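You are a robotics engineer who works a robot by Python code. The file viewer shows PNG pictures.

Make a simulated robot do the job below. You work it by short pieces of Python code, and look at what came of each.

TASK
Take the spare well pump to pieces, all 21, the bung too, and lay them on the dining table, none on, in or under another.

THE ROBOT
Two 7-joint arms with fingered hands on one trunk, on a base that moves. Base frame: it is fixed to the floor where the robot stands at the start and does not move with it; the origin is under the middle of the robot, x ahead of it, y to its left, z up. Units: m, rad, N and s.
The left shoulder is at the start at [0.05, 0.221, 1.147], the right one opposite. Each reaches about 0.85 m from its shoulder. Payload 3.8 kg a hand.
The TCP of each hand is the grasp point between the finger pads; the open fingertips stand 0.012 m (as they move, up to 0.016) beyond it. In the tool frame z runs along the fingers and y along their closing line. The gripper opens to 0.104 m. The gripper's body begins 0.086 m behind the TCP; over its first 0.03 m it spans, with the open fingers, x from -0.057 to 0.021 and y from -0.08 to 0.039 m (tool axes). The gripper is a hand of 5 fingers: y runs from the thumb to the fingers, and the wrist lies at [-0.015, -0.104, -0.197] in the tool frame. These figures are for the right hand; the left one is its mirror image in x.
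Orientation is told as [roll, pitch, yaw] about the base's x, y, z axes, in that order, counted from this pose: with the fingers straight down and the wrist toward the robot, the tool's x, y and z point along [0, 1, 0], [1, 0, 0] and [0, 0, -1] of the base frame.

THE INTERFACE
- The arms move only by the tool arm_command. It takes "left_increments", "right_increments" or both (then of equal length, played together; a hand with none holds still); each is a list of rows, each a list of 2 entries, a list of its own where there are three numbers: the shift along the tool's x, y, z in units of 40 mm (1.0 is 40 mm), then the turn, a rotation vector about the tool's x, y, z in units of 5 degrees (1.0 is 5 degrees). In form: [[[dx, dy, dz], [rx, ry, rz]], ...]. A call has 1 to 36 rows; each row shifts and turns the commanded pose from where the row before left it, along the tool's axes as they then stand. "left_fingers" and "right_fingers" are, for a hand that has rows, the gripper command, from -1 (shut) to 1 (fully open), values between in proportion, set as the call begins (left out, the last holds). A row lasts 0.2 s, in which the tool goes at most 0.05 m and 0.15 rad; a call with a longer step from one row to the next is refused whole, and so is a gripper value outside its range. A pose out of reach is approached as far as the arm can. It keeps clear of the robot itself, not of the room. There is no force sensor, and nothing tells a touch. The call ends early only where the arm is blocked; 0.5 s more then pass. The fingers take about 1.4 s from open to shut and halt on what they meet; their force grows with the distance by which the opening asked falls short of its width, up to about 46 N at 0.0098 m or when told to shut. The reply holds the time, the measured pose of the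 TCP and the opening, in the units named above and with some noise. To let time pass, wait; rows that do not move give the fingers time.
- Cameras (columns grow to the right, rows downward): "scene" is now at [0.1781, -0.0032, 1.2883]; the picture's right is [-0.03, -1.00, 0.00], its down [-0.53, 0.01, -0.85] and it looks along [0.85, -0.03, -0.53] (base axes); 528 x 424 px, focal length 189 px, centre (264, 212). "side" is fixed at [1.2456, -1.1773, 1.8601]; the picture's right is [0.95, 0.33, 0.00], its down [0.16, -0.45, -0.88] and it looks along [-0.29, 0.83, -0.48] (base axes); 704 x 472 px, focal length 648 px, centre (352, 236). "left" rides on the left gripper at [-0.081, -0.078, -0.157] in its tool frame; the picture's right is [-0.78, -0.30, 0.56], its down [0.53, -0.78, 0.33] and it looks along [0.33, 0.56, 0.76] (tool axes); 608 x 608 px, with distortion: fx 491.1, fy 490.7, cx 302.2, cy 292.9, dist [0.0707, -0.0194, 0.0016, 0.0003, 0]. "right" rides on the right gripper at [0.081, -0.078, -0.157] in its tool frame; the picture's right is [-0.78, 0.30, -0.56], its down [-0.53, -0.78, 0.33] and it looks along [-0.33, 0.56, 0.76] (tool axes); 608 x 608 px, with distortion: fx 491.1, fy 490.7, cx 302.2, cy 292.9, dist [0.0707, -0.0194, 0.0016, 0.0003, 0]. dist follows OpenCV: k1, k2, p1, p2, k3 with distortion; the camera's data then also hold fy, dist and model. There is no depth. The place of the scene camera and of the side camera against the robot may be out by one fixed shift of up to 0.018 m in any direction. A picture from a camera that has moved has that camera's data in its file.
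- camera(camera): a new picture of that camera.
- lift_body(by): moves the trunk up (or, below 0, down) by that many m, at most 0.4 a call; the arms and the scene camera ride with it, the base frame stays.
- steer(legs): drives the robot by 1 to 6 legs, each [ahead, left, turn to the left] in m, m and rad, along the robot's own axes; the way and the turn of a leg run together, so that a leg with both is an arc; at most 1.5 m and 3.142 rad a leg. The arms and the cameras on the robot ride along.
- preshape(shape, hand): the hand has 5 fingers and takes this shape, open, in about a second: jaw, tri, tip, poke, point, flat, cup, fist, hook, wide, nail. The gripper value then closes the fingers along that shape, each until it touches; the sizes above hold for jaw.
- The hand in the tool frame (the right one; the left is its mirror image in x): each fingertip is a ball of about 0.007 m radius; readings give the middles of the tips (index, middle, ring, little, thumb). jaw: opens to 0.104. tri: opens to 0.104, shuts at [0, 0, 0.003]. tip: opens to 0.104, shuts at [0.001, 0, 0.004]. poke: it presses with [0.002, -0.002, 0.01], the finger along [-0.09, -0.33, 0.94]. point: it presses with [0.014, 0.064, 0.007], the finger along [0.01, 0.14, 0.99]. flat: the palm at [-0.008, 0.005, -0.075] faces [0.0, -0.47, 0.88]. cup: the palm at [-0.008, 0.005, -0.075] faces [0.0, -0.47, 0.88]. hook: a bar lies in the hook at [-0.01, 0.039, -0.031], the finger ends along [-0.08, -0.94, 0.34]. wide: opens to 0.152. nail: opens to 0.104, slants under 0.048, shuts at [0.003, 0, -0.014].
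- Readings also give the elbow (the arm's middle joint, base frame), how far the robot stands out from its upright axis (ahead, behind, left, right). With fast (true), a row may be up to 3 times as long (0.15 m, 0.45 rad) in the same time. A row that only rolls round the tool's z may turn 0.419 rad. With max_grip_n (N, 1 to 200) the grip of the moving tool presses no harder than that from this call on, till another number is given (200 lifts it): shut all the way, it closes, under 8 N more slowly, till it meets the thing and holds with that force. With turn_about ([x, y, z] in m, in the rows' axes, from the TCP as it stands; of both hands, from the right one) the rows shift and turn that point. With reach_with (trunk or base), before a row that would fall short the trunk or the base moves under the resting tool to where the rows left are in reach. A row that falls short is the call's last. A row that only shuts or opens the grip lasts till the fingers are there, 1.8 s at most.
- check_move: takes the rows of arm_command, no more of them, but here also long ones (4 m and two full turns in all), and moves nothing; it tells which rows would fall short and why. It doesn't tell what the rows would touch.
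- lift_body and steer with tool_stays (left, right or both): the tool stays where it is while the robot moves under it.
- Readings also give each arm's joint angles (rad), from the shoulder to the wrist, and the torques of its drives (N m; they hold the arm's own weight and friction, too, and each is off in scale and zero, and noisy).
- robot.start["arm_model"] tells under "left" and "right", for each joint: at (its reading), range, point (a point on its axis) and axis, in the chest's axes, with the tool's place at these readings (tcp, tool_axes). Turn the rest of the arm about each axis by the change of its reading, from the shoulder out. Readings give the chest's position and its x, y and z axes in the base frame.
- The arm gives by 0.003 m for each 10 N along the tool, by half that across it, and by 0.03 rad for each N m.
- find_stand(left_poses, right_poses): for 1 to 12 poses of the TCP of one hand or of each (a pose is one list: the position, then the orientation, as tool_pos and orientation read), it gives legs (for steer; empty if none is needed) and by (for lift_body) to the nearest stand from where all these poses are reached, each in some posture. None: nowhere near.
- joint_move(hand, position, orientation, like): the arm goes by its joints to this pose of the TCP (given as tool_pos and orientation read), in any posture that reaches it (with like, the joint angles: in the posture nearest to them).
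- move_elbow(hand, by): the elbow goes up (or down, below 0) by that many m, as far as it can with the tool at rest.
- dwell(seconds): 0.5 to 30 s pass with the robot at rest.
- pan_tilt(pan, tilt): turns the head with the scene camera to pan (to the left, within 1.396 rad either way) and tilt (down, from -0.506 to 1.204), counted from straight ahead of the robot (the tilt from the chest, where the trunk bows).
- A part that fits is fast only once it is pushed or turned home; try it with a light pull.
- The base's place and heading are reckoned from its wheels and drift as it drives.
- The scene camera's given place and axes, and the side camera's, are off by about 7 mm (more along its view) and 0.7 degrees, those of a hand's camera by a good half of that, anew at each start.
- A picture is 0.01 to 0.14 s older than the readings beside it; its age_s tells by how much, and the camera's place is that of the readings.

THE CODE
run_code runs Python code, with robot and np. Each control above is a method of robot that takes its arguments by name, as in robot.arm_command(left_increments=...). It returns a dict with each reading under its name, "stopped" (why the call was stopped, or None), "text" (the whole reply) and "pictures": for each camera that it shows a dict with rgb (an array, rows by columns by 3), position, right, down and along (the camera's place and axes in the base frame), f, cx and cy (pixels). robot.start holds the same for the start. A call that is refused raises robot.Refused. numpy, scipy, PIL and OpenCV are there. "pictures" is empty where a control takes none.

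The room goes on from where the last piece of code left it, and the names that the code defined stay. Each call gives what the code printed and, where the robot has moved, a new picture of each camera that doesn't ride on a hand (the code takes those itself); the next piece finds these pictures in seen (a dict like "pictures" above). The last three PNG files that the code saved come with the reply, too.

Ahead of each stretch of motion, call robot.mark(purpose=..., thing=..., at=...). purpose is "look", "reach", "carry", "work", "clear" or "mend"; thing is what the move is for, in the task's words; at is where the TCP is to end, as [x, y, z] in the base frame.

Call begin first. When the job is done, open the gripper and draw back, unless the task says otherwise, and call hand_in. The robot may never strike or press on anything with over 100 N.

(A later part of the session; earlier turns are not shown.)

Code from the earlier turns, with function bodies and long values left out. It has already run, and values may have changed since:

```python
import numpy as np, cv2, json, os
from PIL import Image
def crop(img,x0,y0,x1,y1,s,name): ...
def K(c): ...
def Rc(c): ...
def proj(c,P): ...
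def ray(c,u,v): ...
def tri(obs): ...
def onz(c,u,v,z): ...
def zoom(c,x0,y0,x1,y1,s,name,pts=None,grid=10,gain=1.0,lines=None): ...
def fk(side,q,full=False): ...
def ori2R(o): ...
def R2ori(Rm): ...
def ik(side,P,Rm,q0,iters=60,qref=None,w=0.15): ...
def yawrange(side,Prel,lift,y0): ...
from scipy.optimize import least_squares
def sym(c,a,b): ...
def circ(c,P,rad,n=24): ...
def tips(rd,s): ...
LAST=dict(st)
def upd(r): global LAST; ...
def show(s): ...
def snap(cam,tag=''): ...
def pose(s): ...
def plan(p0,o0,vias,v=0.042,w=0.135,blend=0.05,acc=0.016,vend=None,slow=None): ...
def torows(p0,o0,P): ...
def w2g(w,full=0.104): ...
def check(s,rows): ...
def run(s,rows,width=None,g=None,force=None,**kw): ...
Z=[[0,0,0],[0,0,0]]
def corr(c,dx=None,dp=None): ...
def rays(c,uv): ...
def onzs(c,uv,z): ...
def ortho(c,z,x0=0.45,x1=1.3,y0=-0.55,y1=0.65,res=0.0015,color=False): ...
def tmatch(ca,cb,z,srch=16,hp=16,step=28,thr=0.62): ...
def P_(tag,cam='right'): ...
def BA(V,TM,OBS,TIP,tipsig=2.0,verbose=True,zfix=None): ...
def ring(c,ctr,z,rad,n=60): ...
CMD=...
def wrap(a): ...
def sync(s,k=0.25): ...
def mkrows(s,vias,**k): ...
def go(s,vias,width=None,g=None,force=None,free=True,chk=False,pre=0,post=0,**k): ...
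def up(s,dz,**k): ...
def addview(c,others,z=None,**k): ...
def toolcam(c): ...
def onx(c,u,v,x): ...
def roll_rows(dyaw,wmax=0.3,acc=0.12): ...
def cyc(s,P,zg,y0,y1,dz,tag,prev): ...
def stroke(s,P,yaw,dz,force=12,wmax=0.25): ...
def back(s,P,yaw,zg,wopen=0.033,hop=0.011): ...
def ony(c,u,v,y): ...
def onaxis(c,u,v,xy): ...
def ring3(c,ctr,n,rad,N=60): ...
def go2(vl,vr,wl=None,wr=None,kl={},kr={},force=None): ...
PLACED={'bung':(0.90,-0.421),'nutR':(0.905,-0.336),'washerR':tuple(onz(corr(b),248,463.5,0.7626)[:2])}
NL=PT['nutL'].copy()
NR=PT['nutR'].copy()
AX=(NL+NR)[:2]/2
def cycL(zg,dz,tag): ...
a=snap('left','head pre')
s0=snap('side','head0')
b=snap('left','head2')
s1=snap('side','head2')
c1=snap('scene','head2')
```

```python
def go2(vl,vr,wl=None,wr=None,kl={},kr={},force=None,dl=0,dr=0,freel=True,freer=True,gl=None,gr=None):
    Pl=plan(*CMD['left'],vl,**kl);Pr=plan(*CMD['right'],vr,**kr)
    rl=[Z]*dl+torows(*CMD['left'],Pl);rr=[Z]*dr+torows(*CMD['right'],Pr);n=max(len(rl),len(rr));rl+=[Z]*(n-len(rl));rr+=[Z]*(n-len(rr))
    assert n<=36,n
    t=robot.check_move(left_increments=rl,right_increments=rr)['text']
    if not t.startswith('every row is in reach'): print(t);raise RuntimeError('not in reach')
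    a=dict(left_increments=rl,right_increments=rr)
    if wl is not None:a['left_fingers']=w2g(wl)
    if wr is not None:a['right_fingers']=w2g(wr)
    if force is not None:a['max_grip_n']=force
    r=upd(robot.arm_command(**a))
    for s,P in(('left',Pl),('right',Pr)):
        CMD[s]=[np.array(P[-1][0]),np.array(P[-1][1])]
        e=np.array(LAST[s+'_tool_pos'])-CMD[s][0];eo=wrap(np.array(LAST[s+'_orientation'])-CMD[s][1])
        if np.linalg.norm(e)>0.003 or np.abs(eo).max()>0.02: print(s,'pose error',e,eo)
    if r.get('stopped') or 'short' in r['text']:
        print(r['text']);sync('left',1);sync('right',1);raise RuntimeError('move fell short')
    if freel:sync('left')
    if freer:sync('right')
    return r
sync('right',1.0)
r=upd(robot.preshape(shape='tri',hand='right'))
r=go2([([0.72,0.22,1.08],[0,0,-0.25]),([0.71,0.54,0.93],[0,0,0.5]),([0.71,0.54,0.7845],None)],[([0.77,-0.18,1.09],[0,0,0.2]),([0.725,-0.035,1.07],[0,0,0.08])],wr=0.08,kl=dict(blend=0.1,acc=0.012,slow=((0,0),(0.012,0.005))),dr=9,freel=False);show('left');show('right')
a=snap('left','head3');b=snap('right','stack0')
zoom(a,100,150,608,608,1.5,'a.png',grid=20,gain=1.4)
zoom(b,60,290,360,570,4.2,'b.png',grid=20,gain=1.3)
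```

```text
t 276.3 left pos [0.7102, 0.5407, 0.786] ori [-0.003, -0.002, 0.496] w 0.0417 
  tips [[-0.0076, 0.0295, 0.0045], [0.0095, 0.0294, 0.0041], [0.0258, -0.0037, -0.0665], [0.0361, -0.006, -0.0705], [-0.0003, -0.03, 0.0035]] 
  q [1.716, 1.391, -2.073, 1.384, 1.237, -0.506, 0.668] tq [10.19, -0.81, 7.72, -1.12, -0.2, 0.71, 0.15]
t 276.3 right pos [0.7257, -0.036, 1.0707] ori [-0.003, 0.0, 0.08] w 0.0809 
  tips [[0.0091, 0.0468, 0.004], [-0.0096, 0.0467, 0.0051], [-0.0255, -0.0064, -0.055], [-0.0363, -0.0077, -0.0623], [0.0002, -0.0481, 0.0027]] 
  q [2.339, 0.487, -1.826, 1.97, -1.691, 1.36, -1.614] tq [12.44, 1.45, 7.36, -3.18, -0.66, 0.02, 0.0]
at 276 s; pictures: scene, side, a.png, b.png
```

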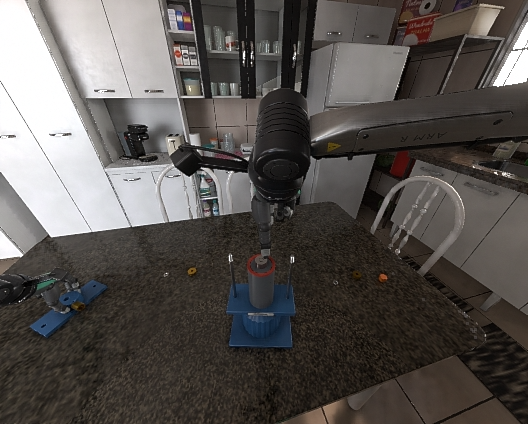

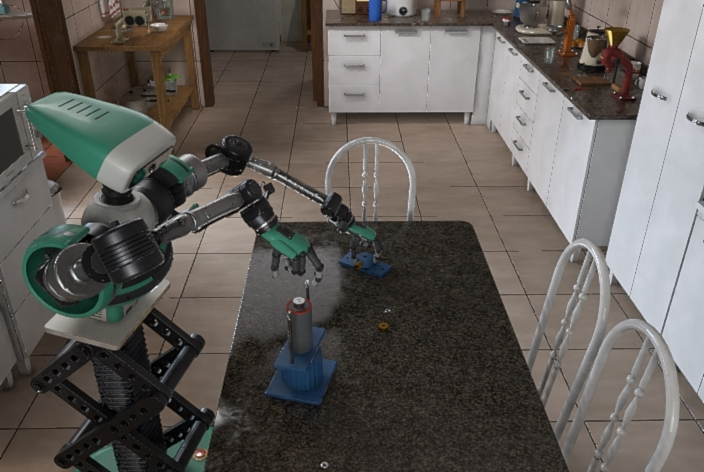

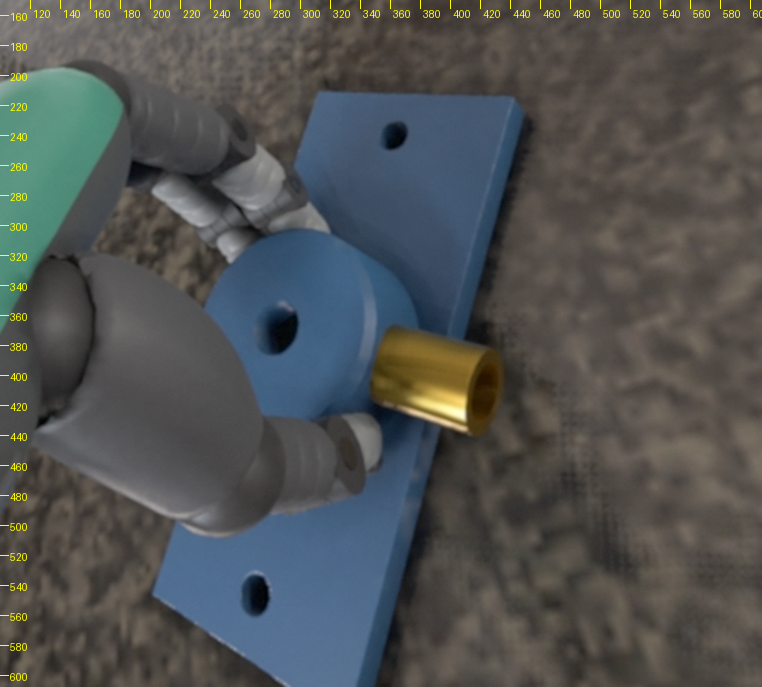

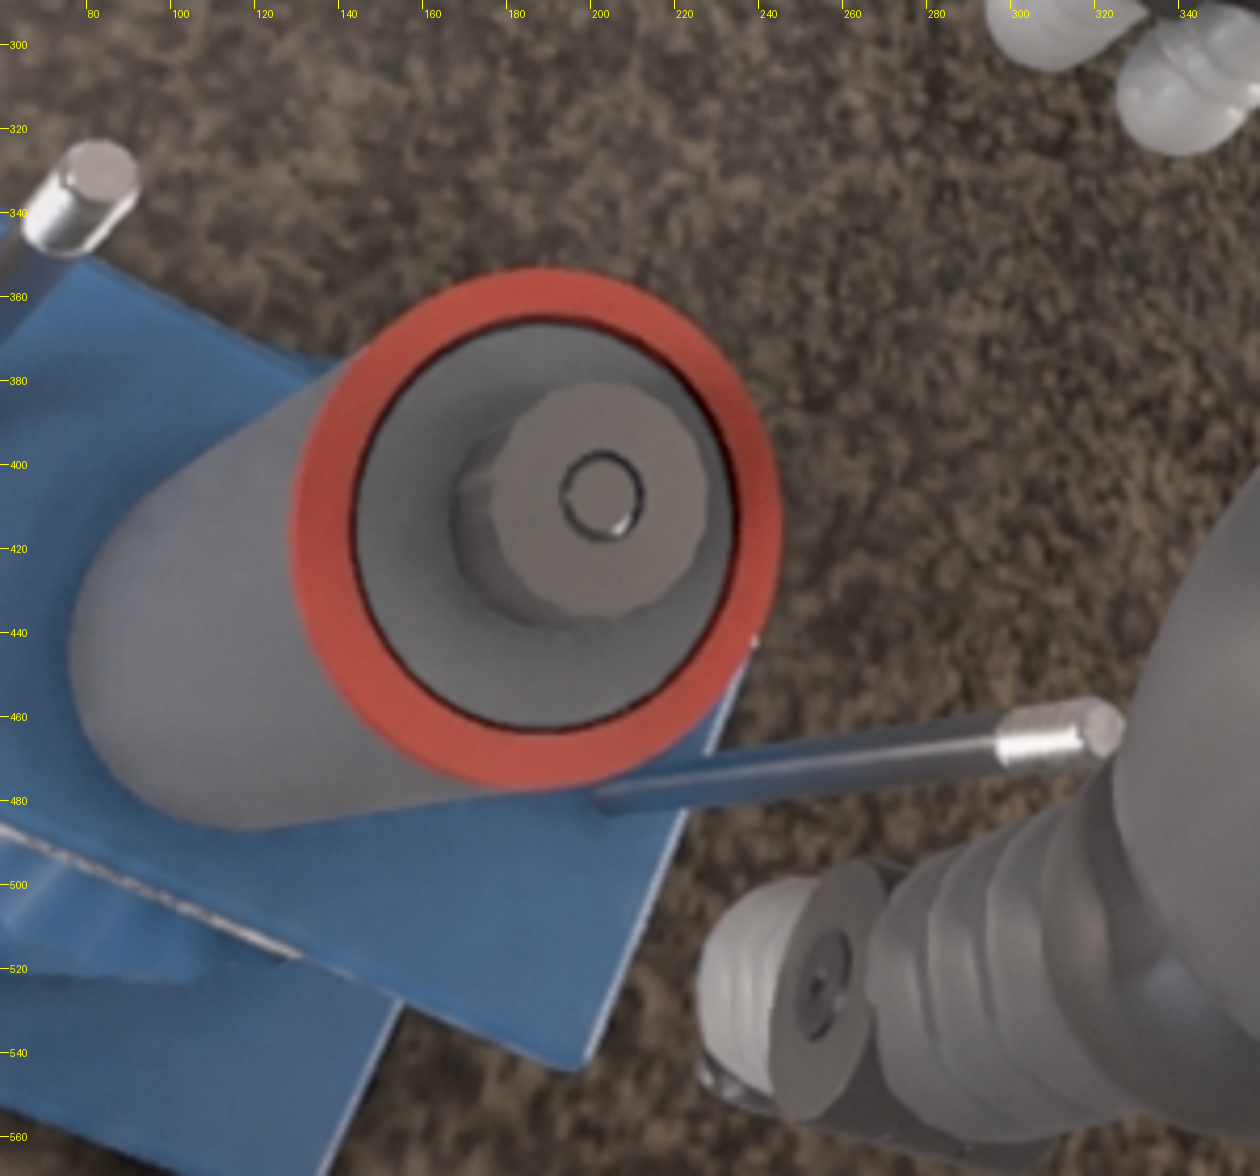

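```python
robot.mark(purpose='clear',thing='pump head',at=[0.69,0.30,1.02])
r=run('left',[Z],width=0.076);sync('left',0.5)
r=go('left',[([0.71,0.54,0.86],None),([0.70,0.33,1.02],[0,0,0.0])],blend=0.05);PLACED['head']=(0.71,0.54)
cb=corr(b)
pl=onz(cb,83.5,330,NL[2]);pr=onz(cb,321.5,463,NR[2]);ax=(pl+pr)/2;print(pl,pr,ax,np.linalg.norm(pl-pr))
print('shaft tip',onaxis(cb,202.7,407.3,ax))
def fitcirc(c,uvs,ax,z0=0.99,r0=0.03):
    f=lambda x:np.linalg.norm(onzs(c,uvs,x[0])[:,:2]-ax[:2],axis=1)-x[1]
    s=least_squares(f,[z0,r0]);return s.x,np.abs(s.fun).max()
def Zm(X,Y,s,x0,y0): return (X/s-.5+x0,Y/s-.5+y0)
zz=lambda L:[Zm(X,Y,4.2,60,290) for X,Y in L]
print('gasket outer top',fitcirc(cb,zz([(545,267),(781,525),(540,789),(298,525),(700,335),(710,715)]),ax))
print('gasket inner',fitcirc(cb,zz([(545,316),(740,525),(545,733),(351,525)]),ax))
print('nut top',fitcirc(cb,zz([(600,381),(709,497),(600,614),(491,497)]),ax))
print('shaft',fitcirc(cb,zz([(602,451),(643,496),(602,541),(561,496)]),ax))
print('stack foot',fitcirc(cb,zz([(70,650),(110,770),(240,830),(100,560)]),ax,0.87))
print('nut foot',fitcirc(cb,zz([(451,520),(475,590),(560,627),(470,440)]),ax))
zoom(b,115,345,255,485,9,'a.png',grid=10,gain=1.2)
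```

```text
[0.7213 0.0399 1.0139] [ 0.7314 -0.0918  1.0138] [ 0.7263 -0.0259  1.0139] 0.1320933943249417
shaft tip [ 0.7262 -0.026   1.0003]
gasket outer top (array([0.9865, 0.0307]), np.float64(0.0008283170658000619))
gasket inner (array([0.9867, 0.0246]), np.float64(0.0005904041832100887))
nut top (array([1.0008, 0.0134]), np.float64(0.00036843064758522275))
shaft (array([1.0005, 0.0051]), np.float64(0.0003060882007945879))
stack foot (array([0.8705, 0.0304]), np.float64(0.0011065713792663308))
nut foot (array([0.9885, 0.0137]), np.float64(0.0002591603557889101))
at 281 s; pictures: scene, side, a.png
```

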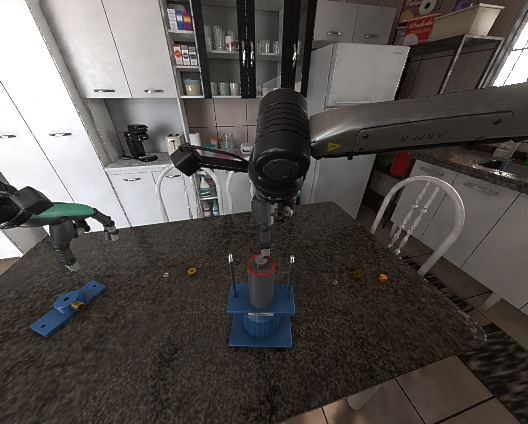

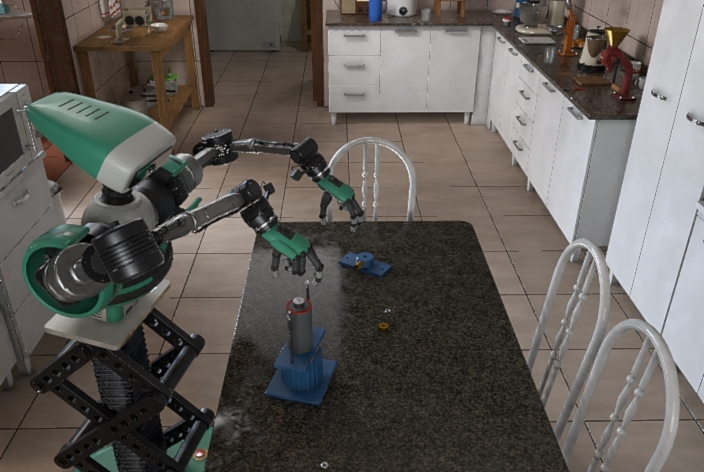

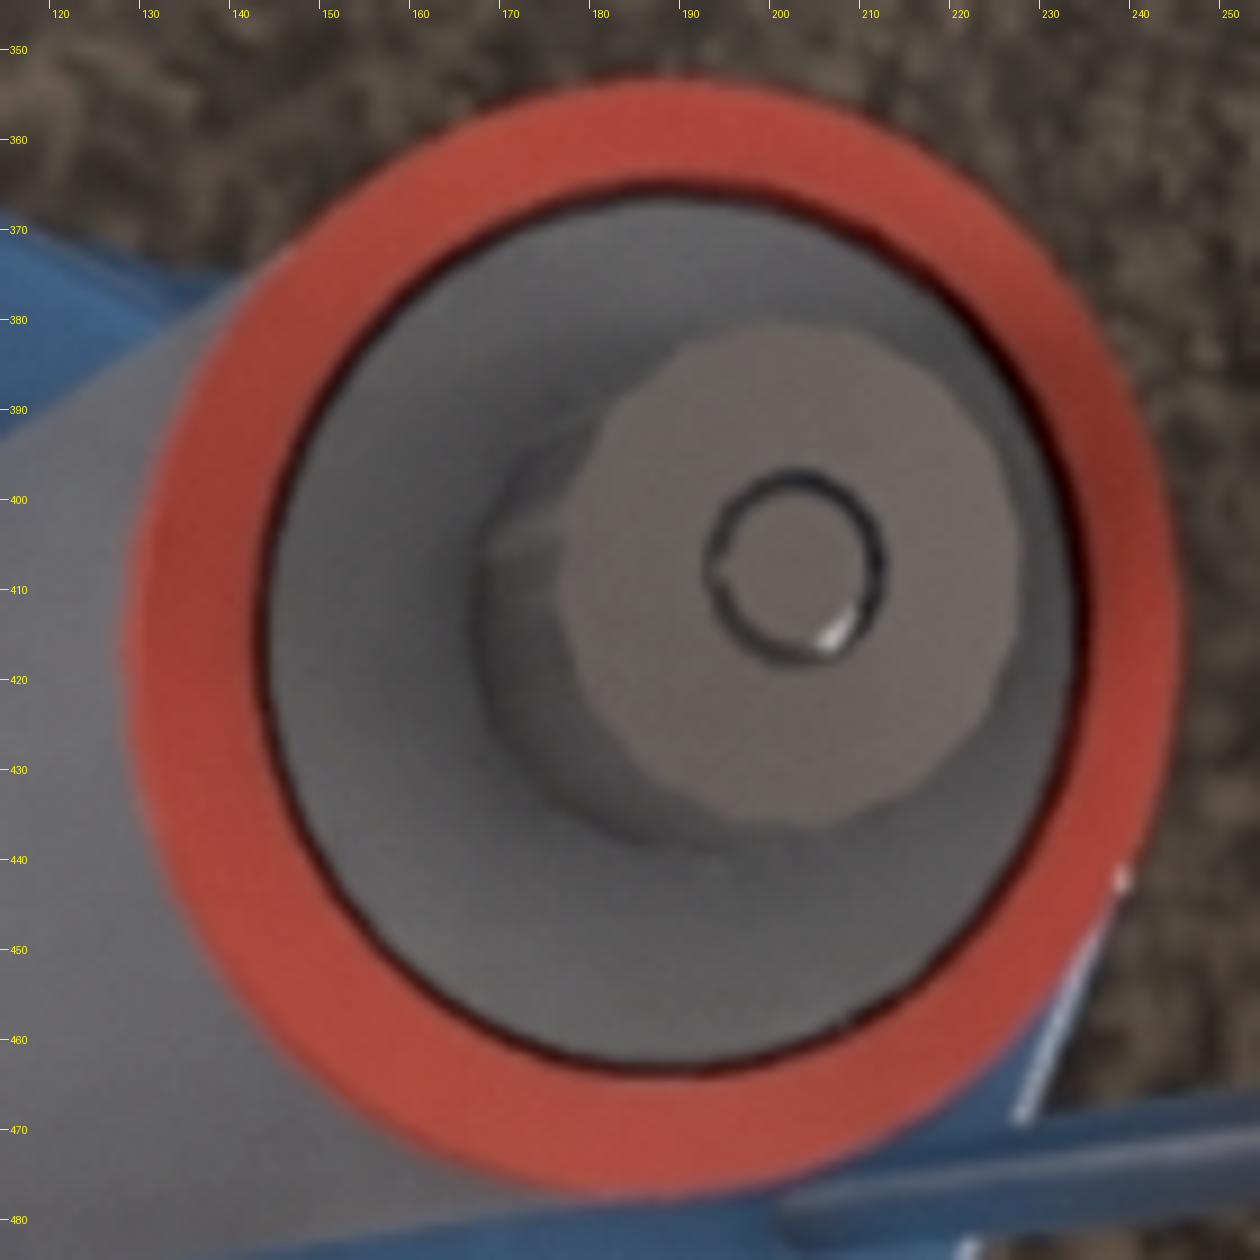

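```python
AX=np.array([0.7258,-0.0258])
robot.mark(purpose='reach',thing='gasket',at=[AX[0],AX[1],0.99])
sync('right',0.4)
r=go('right',[([AX[0],AX[1],1.04],None),([AX[0],AX[1],0.9905],[0,0,0.08])],width=0.074,slow=((0,0),(0.01,0.006)));show('right')
a=snap('right','gk0')
r=run('right',[Z],g=-1,force=3);show('right')
b=snap('right','gk1')
robot.mark(purpose='carry',thing='gasket',at=[0.80,-0.43,0.772])
r=up('right',0.008,v=0.004,free=False);show('right')
c=snap('right','gk2')
Image.fromarray(np.hstack([np.asarray(zoom(k,190,270,390,510,2.6,'a.png',grid=20,gain=1.3)) for k in (a,b,c)])).save('a.png')
```

```text
t 282.8 right pos [0.725, -0.0252, 0.9914] ori [-0.003, 0.002, 0.08] w 0.0754 
  tips [[0.0094, 0.0442, 0.0036], [-0.0087, 0.0439, 0.0039], [-0.0253, -0.0067, -0.0557], [-0.0363, -0.0077, -0.0623], [0.0, -0.0448, 0.0028]] 
  q [2.218, 0.433, -1.925, 2.014, -1.869, 1.285, -1.464] tq [14.13, 1.8, 7.75, -2.33, -0.57, 0.17, 0.01]
t 284.4 right pos [0.7252, -0.0255, 0.9919] ori [-0.003, 0.0, 0.08] w 0.0529 
  tips [[0.0092, 0.0324, 0.0042], [-0.0097, 0.0315, 0.0037], [-0.0248, -0.007, -0.0588], [-0.0357, -0.0087, -0.0653], [-0.0002, -0.0374, 0.0028]] 
  q [2.218, 0.435, -1.925, 2.014, -1.869, 1.285, -1.466] tq [13.43, 0.91, 7.53, -1.99, -0.51, 0.07, 0.0]
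t 285.5 right pos [0.7243, -0.0242, 0.9987] ori [-0.003, 0.0, 0.08] w 0.0415 
  tips [[0.0092, 0.0249, 0.0039], [-0.0091, 0.0259, 0.0034], [-0.0248, -0.007, -0.0588], [-0.0357, -0.0087, -0.0653], [-0.0001, -0.0297, 0.003]] 
  q [2.229, 0.438, -1.913, 2.011, -1.852, 1.293, -1.478] tq [12.78, 1.05, 7.53, -2.47, -0.64, 0.12, 0.04]
at 286 s; pictures: scene, side, a.png
```

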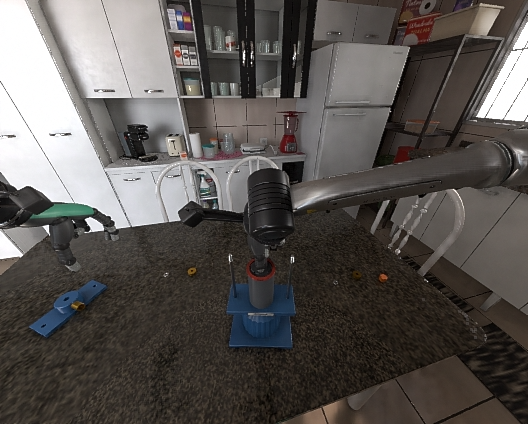

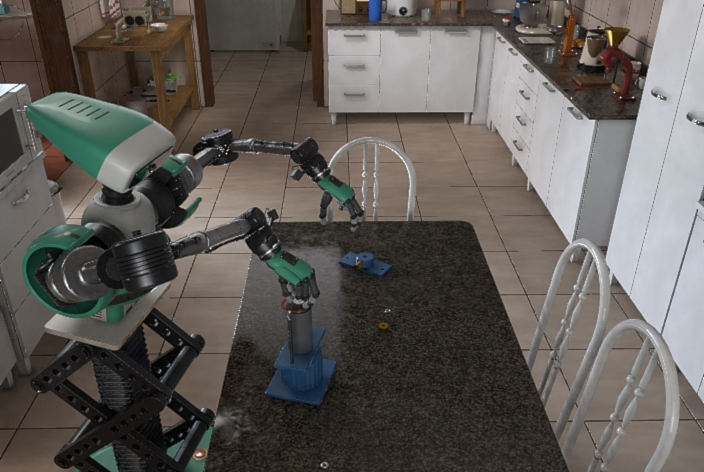

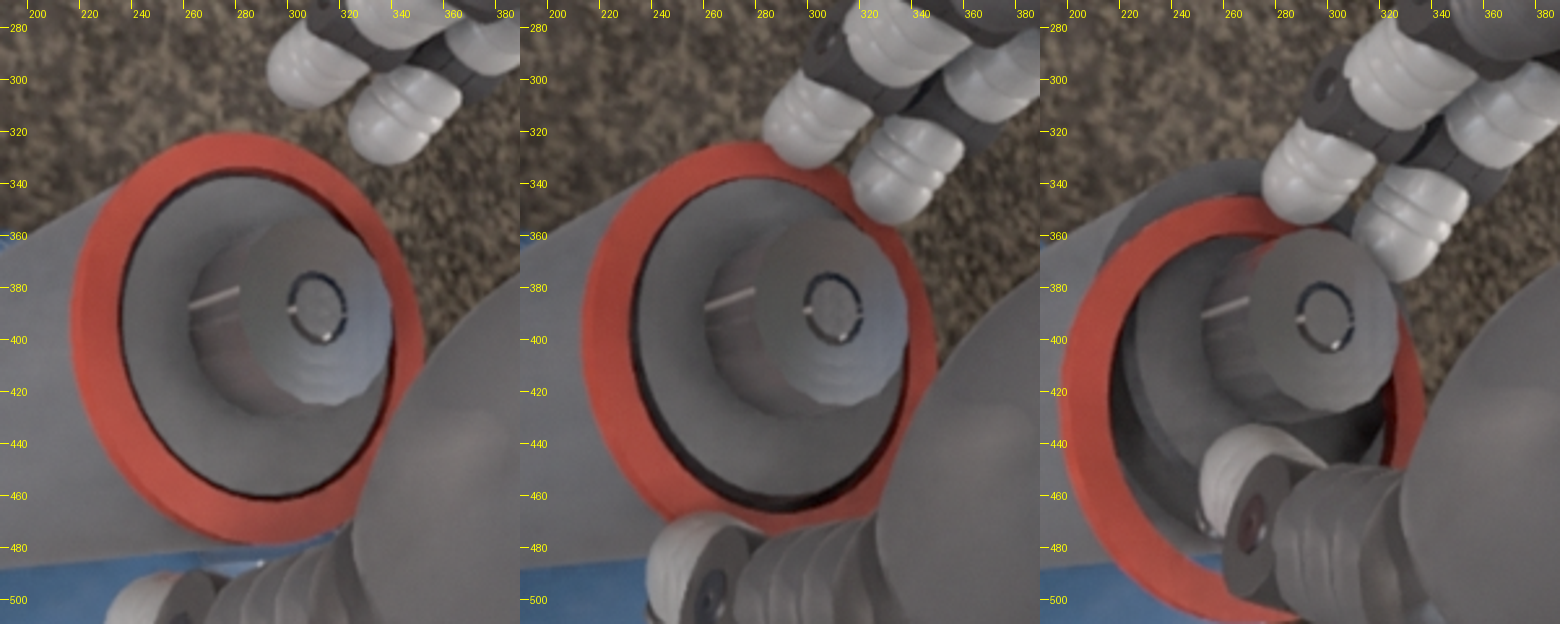

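```python
d=snap('right','gk3');s1=snap('side','gk3');c1=snap('scene','gk3')
zoom(d,170,280,390,540,4.6,'a.png',grid=20,gain=1.4)
Image.fromarray(np.hstack([np.asarray(zoom(s1,270,280,330,340,12,'b.png',grid=10,gain=1.5)),np.asarray(zoom(c1,232,235,292,295,12,'b.png',grid=10,gain=1.5))])).save('b.png')
zoom(b,190,280,380,510,5,'c.png',grid=20,gain=1.4)
```

```text
at 286 s; pictures: a.png, b.png, c.png
```

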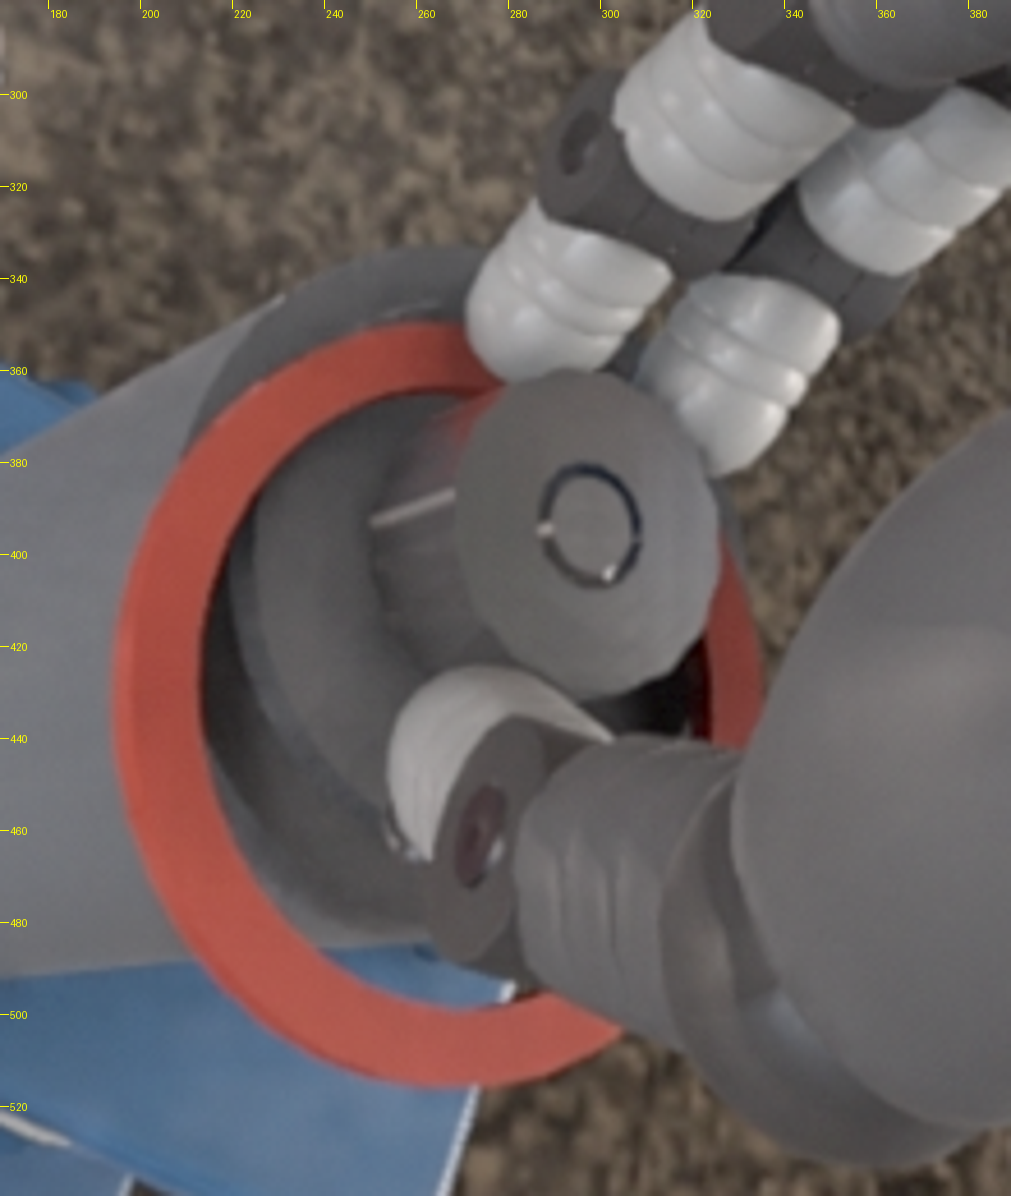

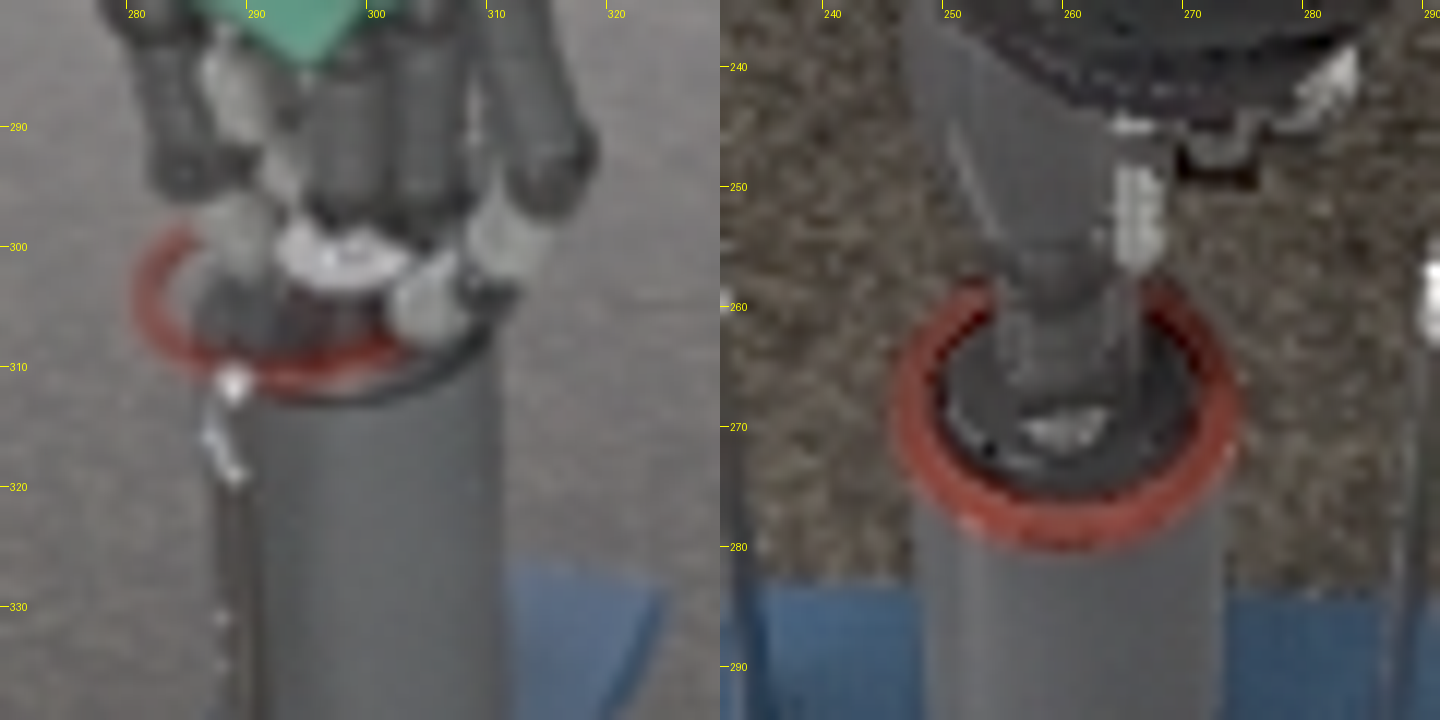

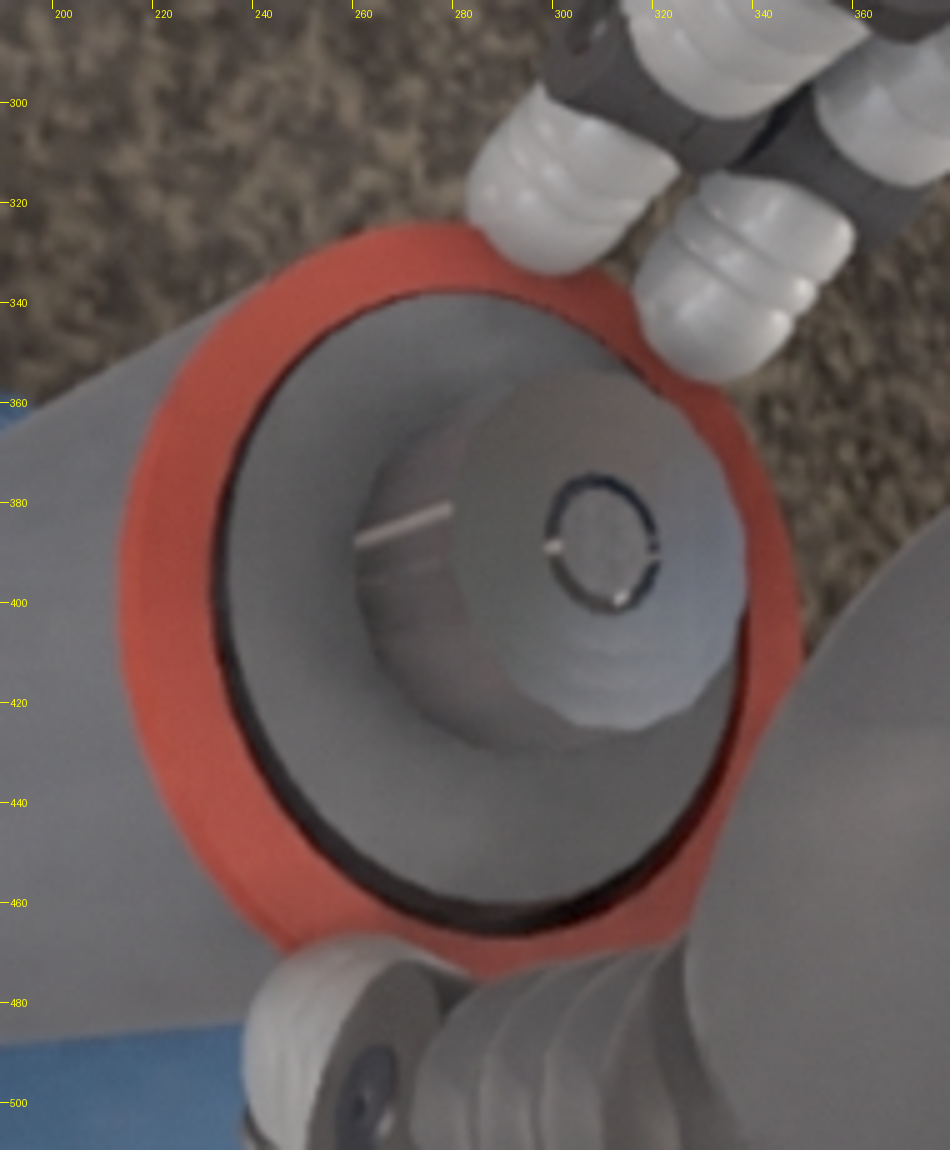

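```python
robot.mark(purpose='mend',thing='gasket',at=[AX[0],AX[1],0.987])
sync('right',0.6)
r=go('right',[([AX[0],AX[1],1.012],None)],width=0.034,v=0.008,pre=1);show('right')
r=run('right',[Z],width=0.098)
a=snap('right','gk4');s1=snap('side','gk4')
zoom(a,150,260,390,560,3.5,'a.png',grid=20,gain=1.4)
zoom(s1,270,280,330,340,12,'b.png',grid=10,gain=1.5)
```

```text
t 287.4 right pos [0.7255, -0.0266, 1.0133] ori [-0.003, 0.0, 0.08] w 0.0344 
  tips [[0.0081, 0.0237, 0.0043], [-0.0075, 0.0238, 0.0032], [-0.0261, -0.0072, -0.0541], [-0.0356, -0.0079, -0.0609], [-0.0003, -0.0246, 0.0028]] 
  q [2.246, 0.447, -1.89, 2.004, -1.822, 1.307, -1.506] tq [13.4, 1.65, 6.87, -2.23, -0.56, 0.13, -0.01]
at 289 s; pictures: scene, side, a.png, b.png
```

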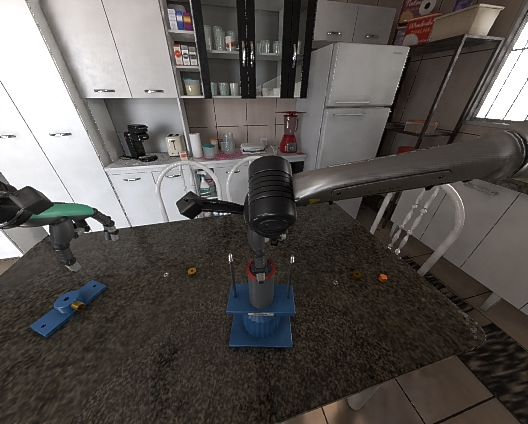

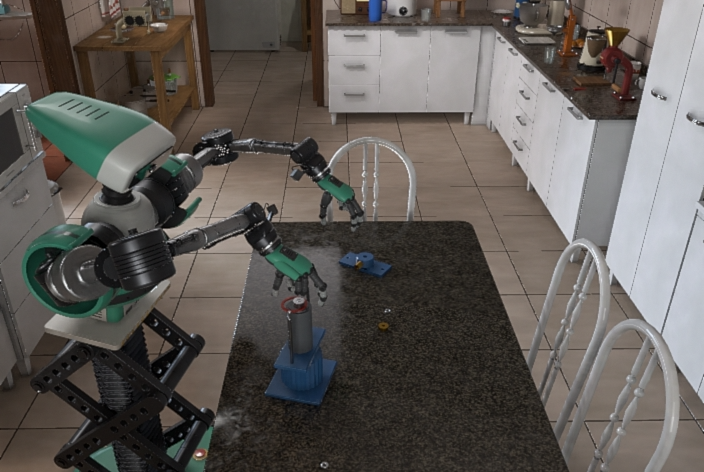

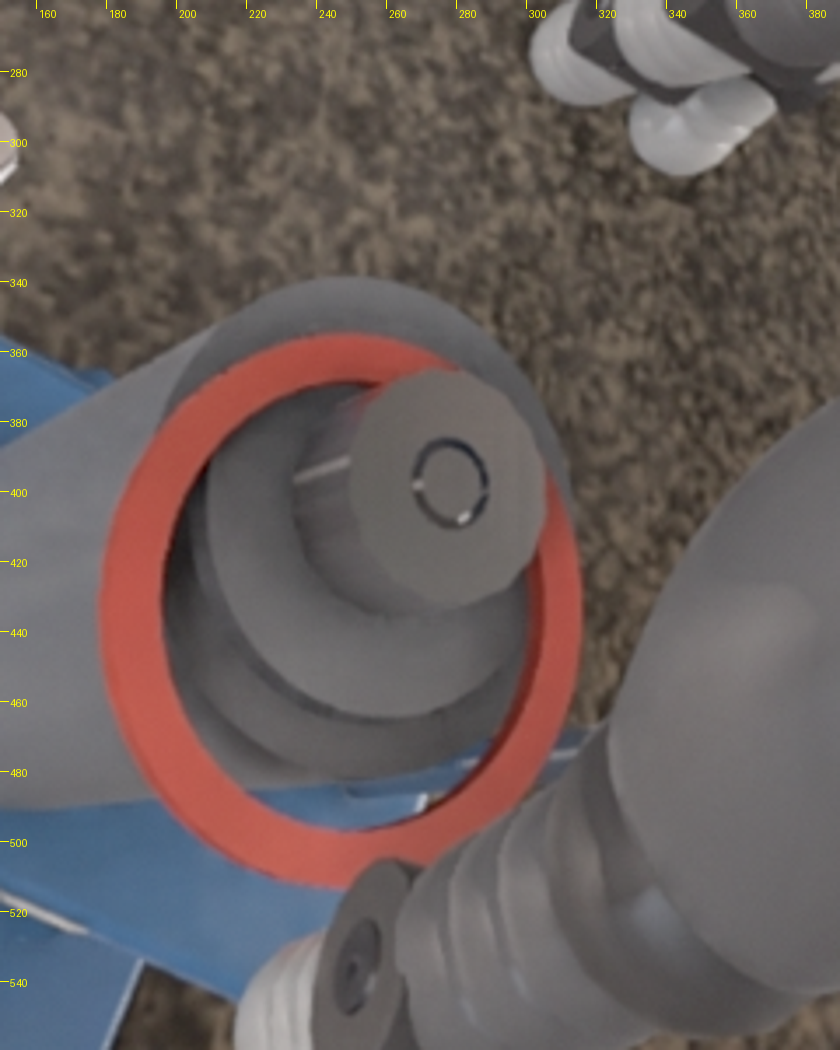

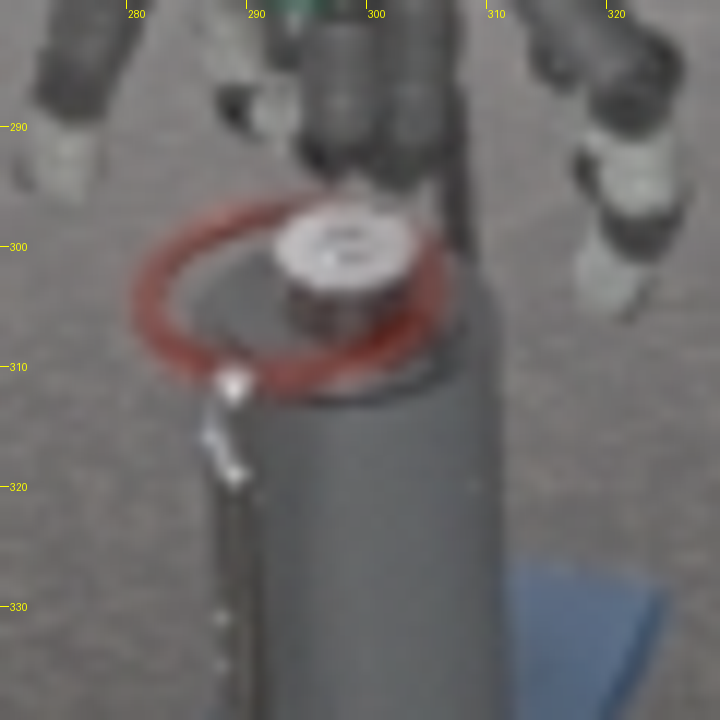

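```python
ca=corr(a)
zz=lambda L:[Zm(X,Y,3.5,150,260) for X,Y in L]
outer=zz([(345,333),(220,380),(107,600),(150,780),(270,872),(582,610),(560,490),(540,770)]);inner=zz([(345,381),(163,590),(220,765),(345,829),(544,610),(240,425)])
def fitring(c,sets,x0):
    def f(x):
        n=np.array([x[3],x[4],1]);n/=np.linalg.norm(n);o=np.asarray(c['position']);res=[]
        for uv,rad in sets:
            d=rays(c,uv);t=(x[:3]-o)@n/(d@n);res+=list(np.linalg.norm(o+d*t[:,None]-x[:3],axis=1)-rad)
        return np.array(res)
    s=least_squares(f,x0);return s.x,np.abs(s.fun).max()
print(fitring(ca,[(outer,0.0303),(inner,0.0246)],[0.715,-0.026,0.988,0,0]))
print('shaft',onz(ca,278.2,397.3,1.0005))
r=go('right',[([AX[0]-0.0005,AX[1],0.9878],[0,0,0.08])],v=0.012,slow=((0,0),(0.006,0.005)));show('right')
r=run('right',[Z],g=-1,force=3);show('right')
r=upd(robot.dwell(seconds=0.5));show('right')
b=snap('right','gk5');s1=snap('side','gk5')
zoom(b,170,280,390,540,4,'a.png',grid=20,gain=1.4)
zoom(s1,270,280,330,340,12,'b.png',grid=10,gain=1.5)
```

```text
(array([ 0.7121, -0.0266,  0.9905, -0.0686, -0.0049]), np.float64(0.0005177998576985816))
shaft [ 0.7249 -0.0262  1.0005]
t 290.0 right pos [0.7257, -0.0257, 0.9873] ori [0.004, 0.002, 0.08] w 0.0952 
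  tips [[0.0092, 0.0567, 0.0041], [-0.0076, 0.0562, 0.0041], [-0.0261, -0.0072, -0.0541], [-0.0356, -0.0079, -0.0609], [0.0004, -0.0563, 0.0016]] 
  q [2.222, 0.435, -1.939, 2.018, -1.876, 1.267, -1.454] tq [13.57, 1.25, 7.57, -1.88, -0.68, 0.08, 0.07]
t 292.9 right pos [0.727, -0.0257, 0.9885] ori [0.006, 0.0, 0.08] w 0.0538 
  tips [[0.0087, 0.0303, 0.0052], [-0.009, 0.0316, 0.0039], [-0.0252, -0.0079, -0.0599], [-0.0362, -0.0064, -0.0657], [-0.0007, -0.0378, 0.0027]] 
  q [2.222, 0.435, -1.939, 2.016, -1.876, 1.267, -1.454] tq [13.09, 0.57, 7.4, -1.16, -0.11, -0.01, 0.03]
t 293.4 right pos [0.727, -0.0257, 0.9885] ori [0.006, 0.0, 0.08] w 0.054 
  tips [[0.0087, 0.0303, 0.0052], [-0.009, 0.0316, 0.0039], [-0.0247, -0.0057, -0.06], [-0.0362, -0.0064, -0.0657], [-0.0007, -0.0378, 0.0027]] 
  q [2.222, 0.435, -1.939, 2.018, -1.876, 1.267, -1.454] tq [12.87, 0.07, 7.12, -0.49, -0.11, 0.0, 0.02]
at 293 s; pictures: scene, side, a.png, b.png
```

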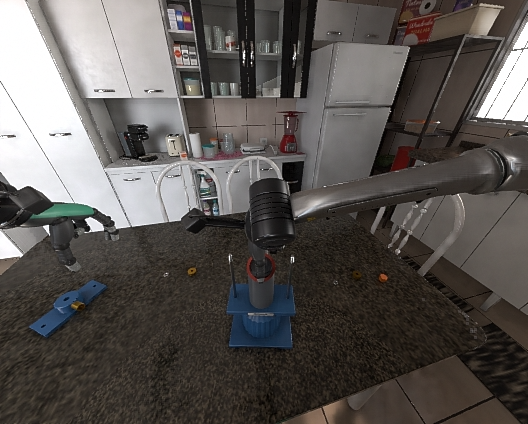

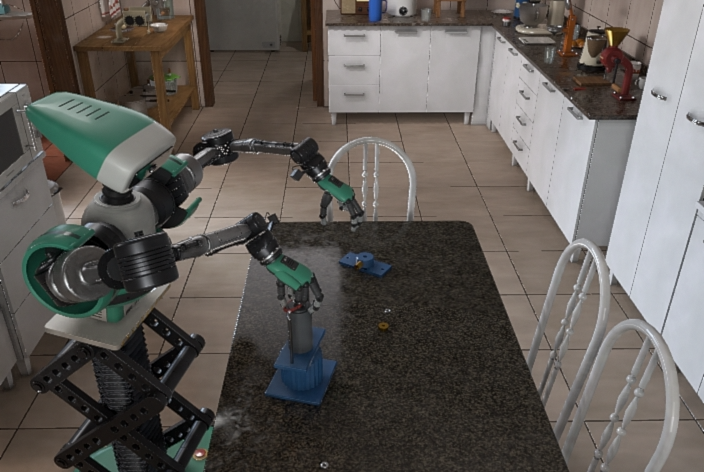

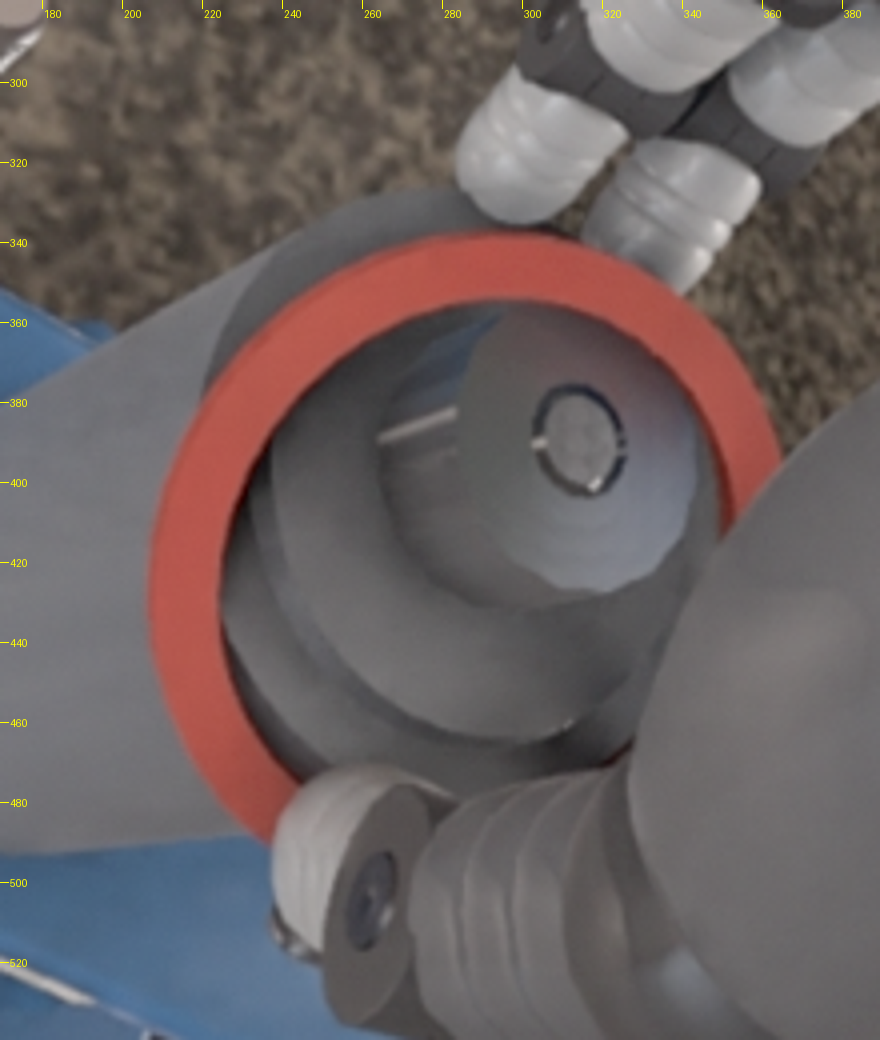

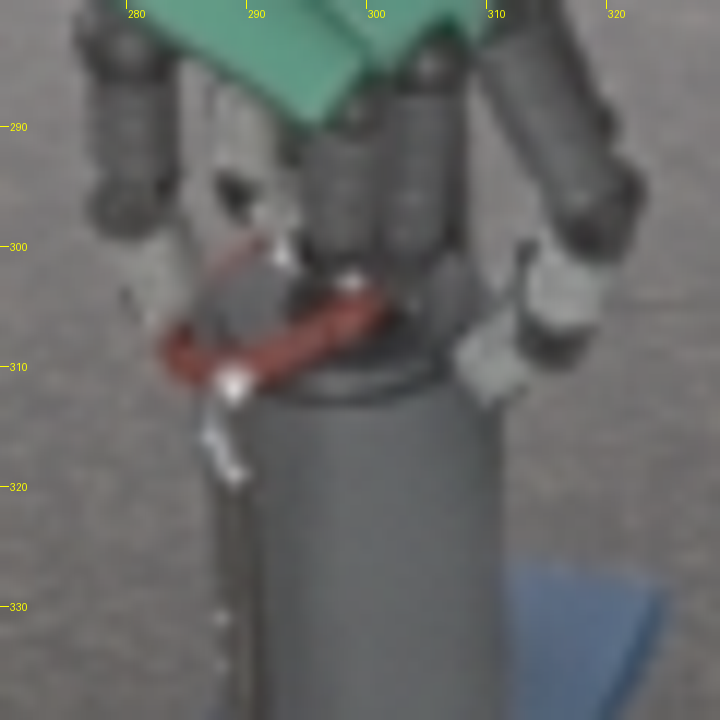

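```python
r=run('right',[Z],width=0.088);show('right')
a=snap('right','gk6');s1=snap('side','gk6')
zoom(a,170,280,390,540,4,'a.png',grid=20,gain=1.4)
zoom(s1,270,280,330,340,12,'b.png',grid=10,gain=1.5)
```

```text
t 295.1 right pos [0.7255, -0.0248, 0.9877] ori [0.006, 0.0, 0.08] w 0.0891 
  tips [[0.0088, 0.0516, 0.0046], [-0.0084, 0.0512, 0.0037], [-0.0251, -0.0068, -0.0548], [-0.0362, -0.0079, -0.062], [-0.0004, -0.0516, 0.0032]] 
  q [2.222, 0.435, -1.939, 2.018, -1.876, 1.267, -1.454] tq [13.36, 1.11, 7.27, -2.12, -0.64, 0.09, 0.06]
at 295 s; pictures: scene, side, a.png, b.png
```

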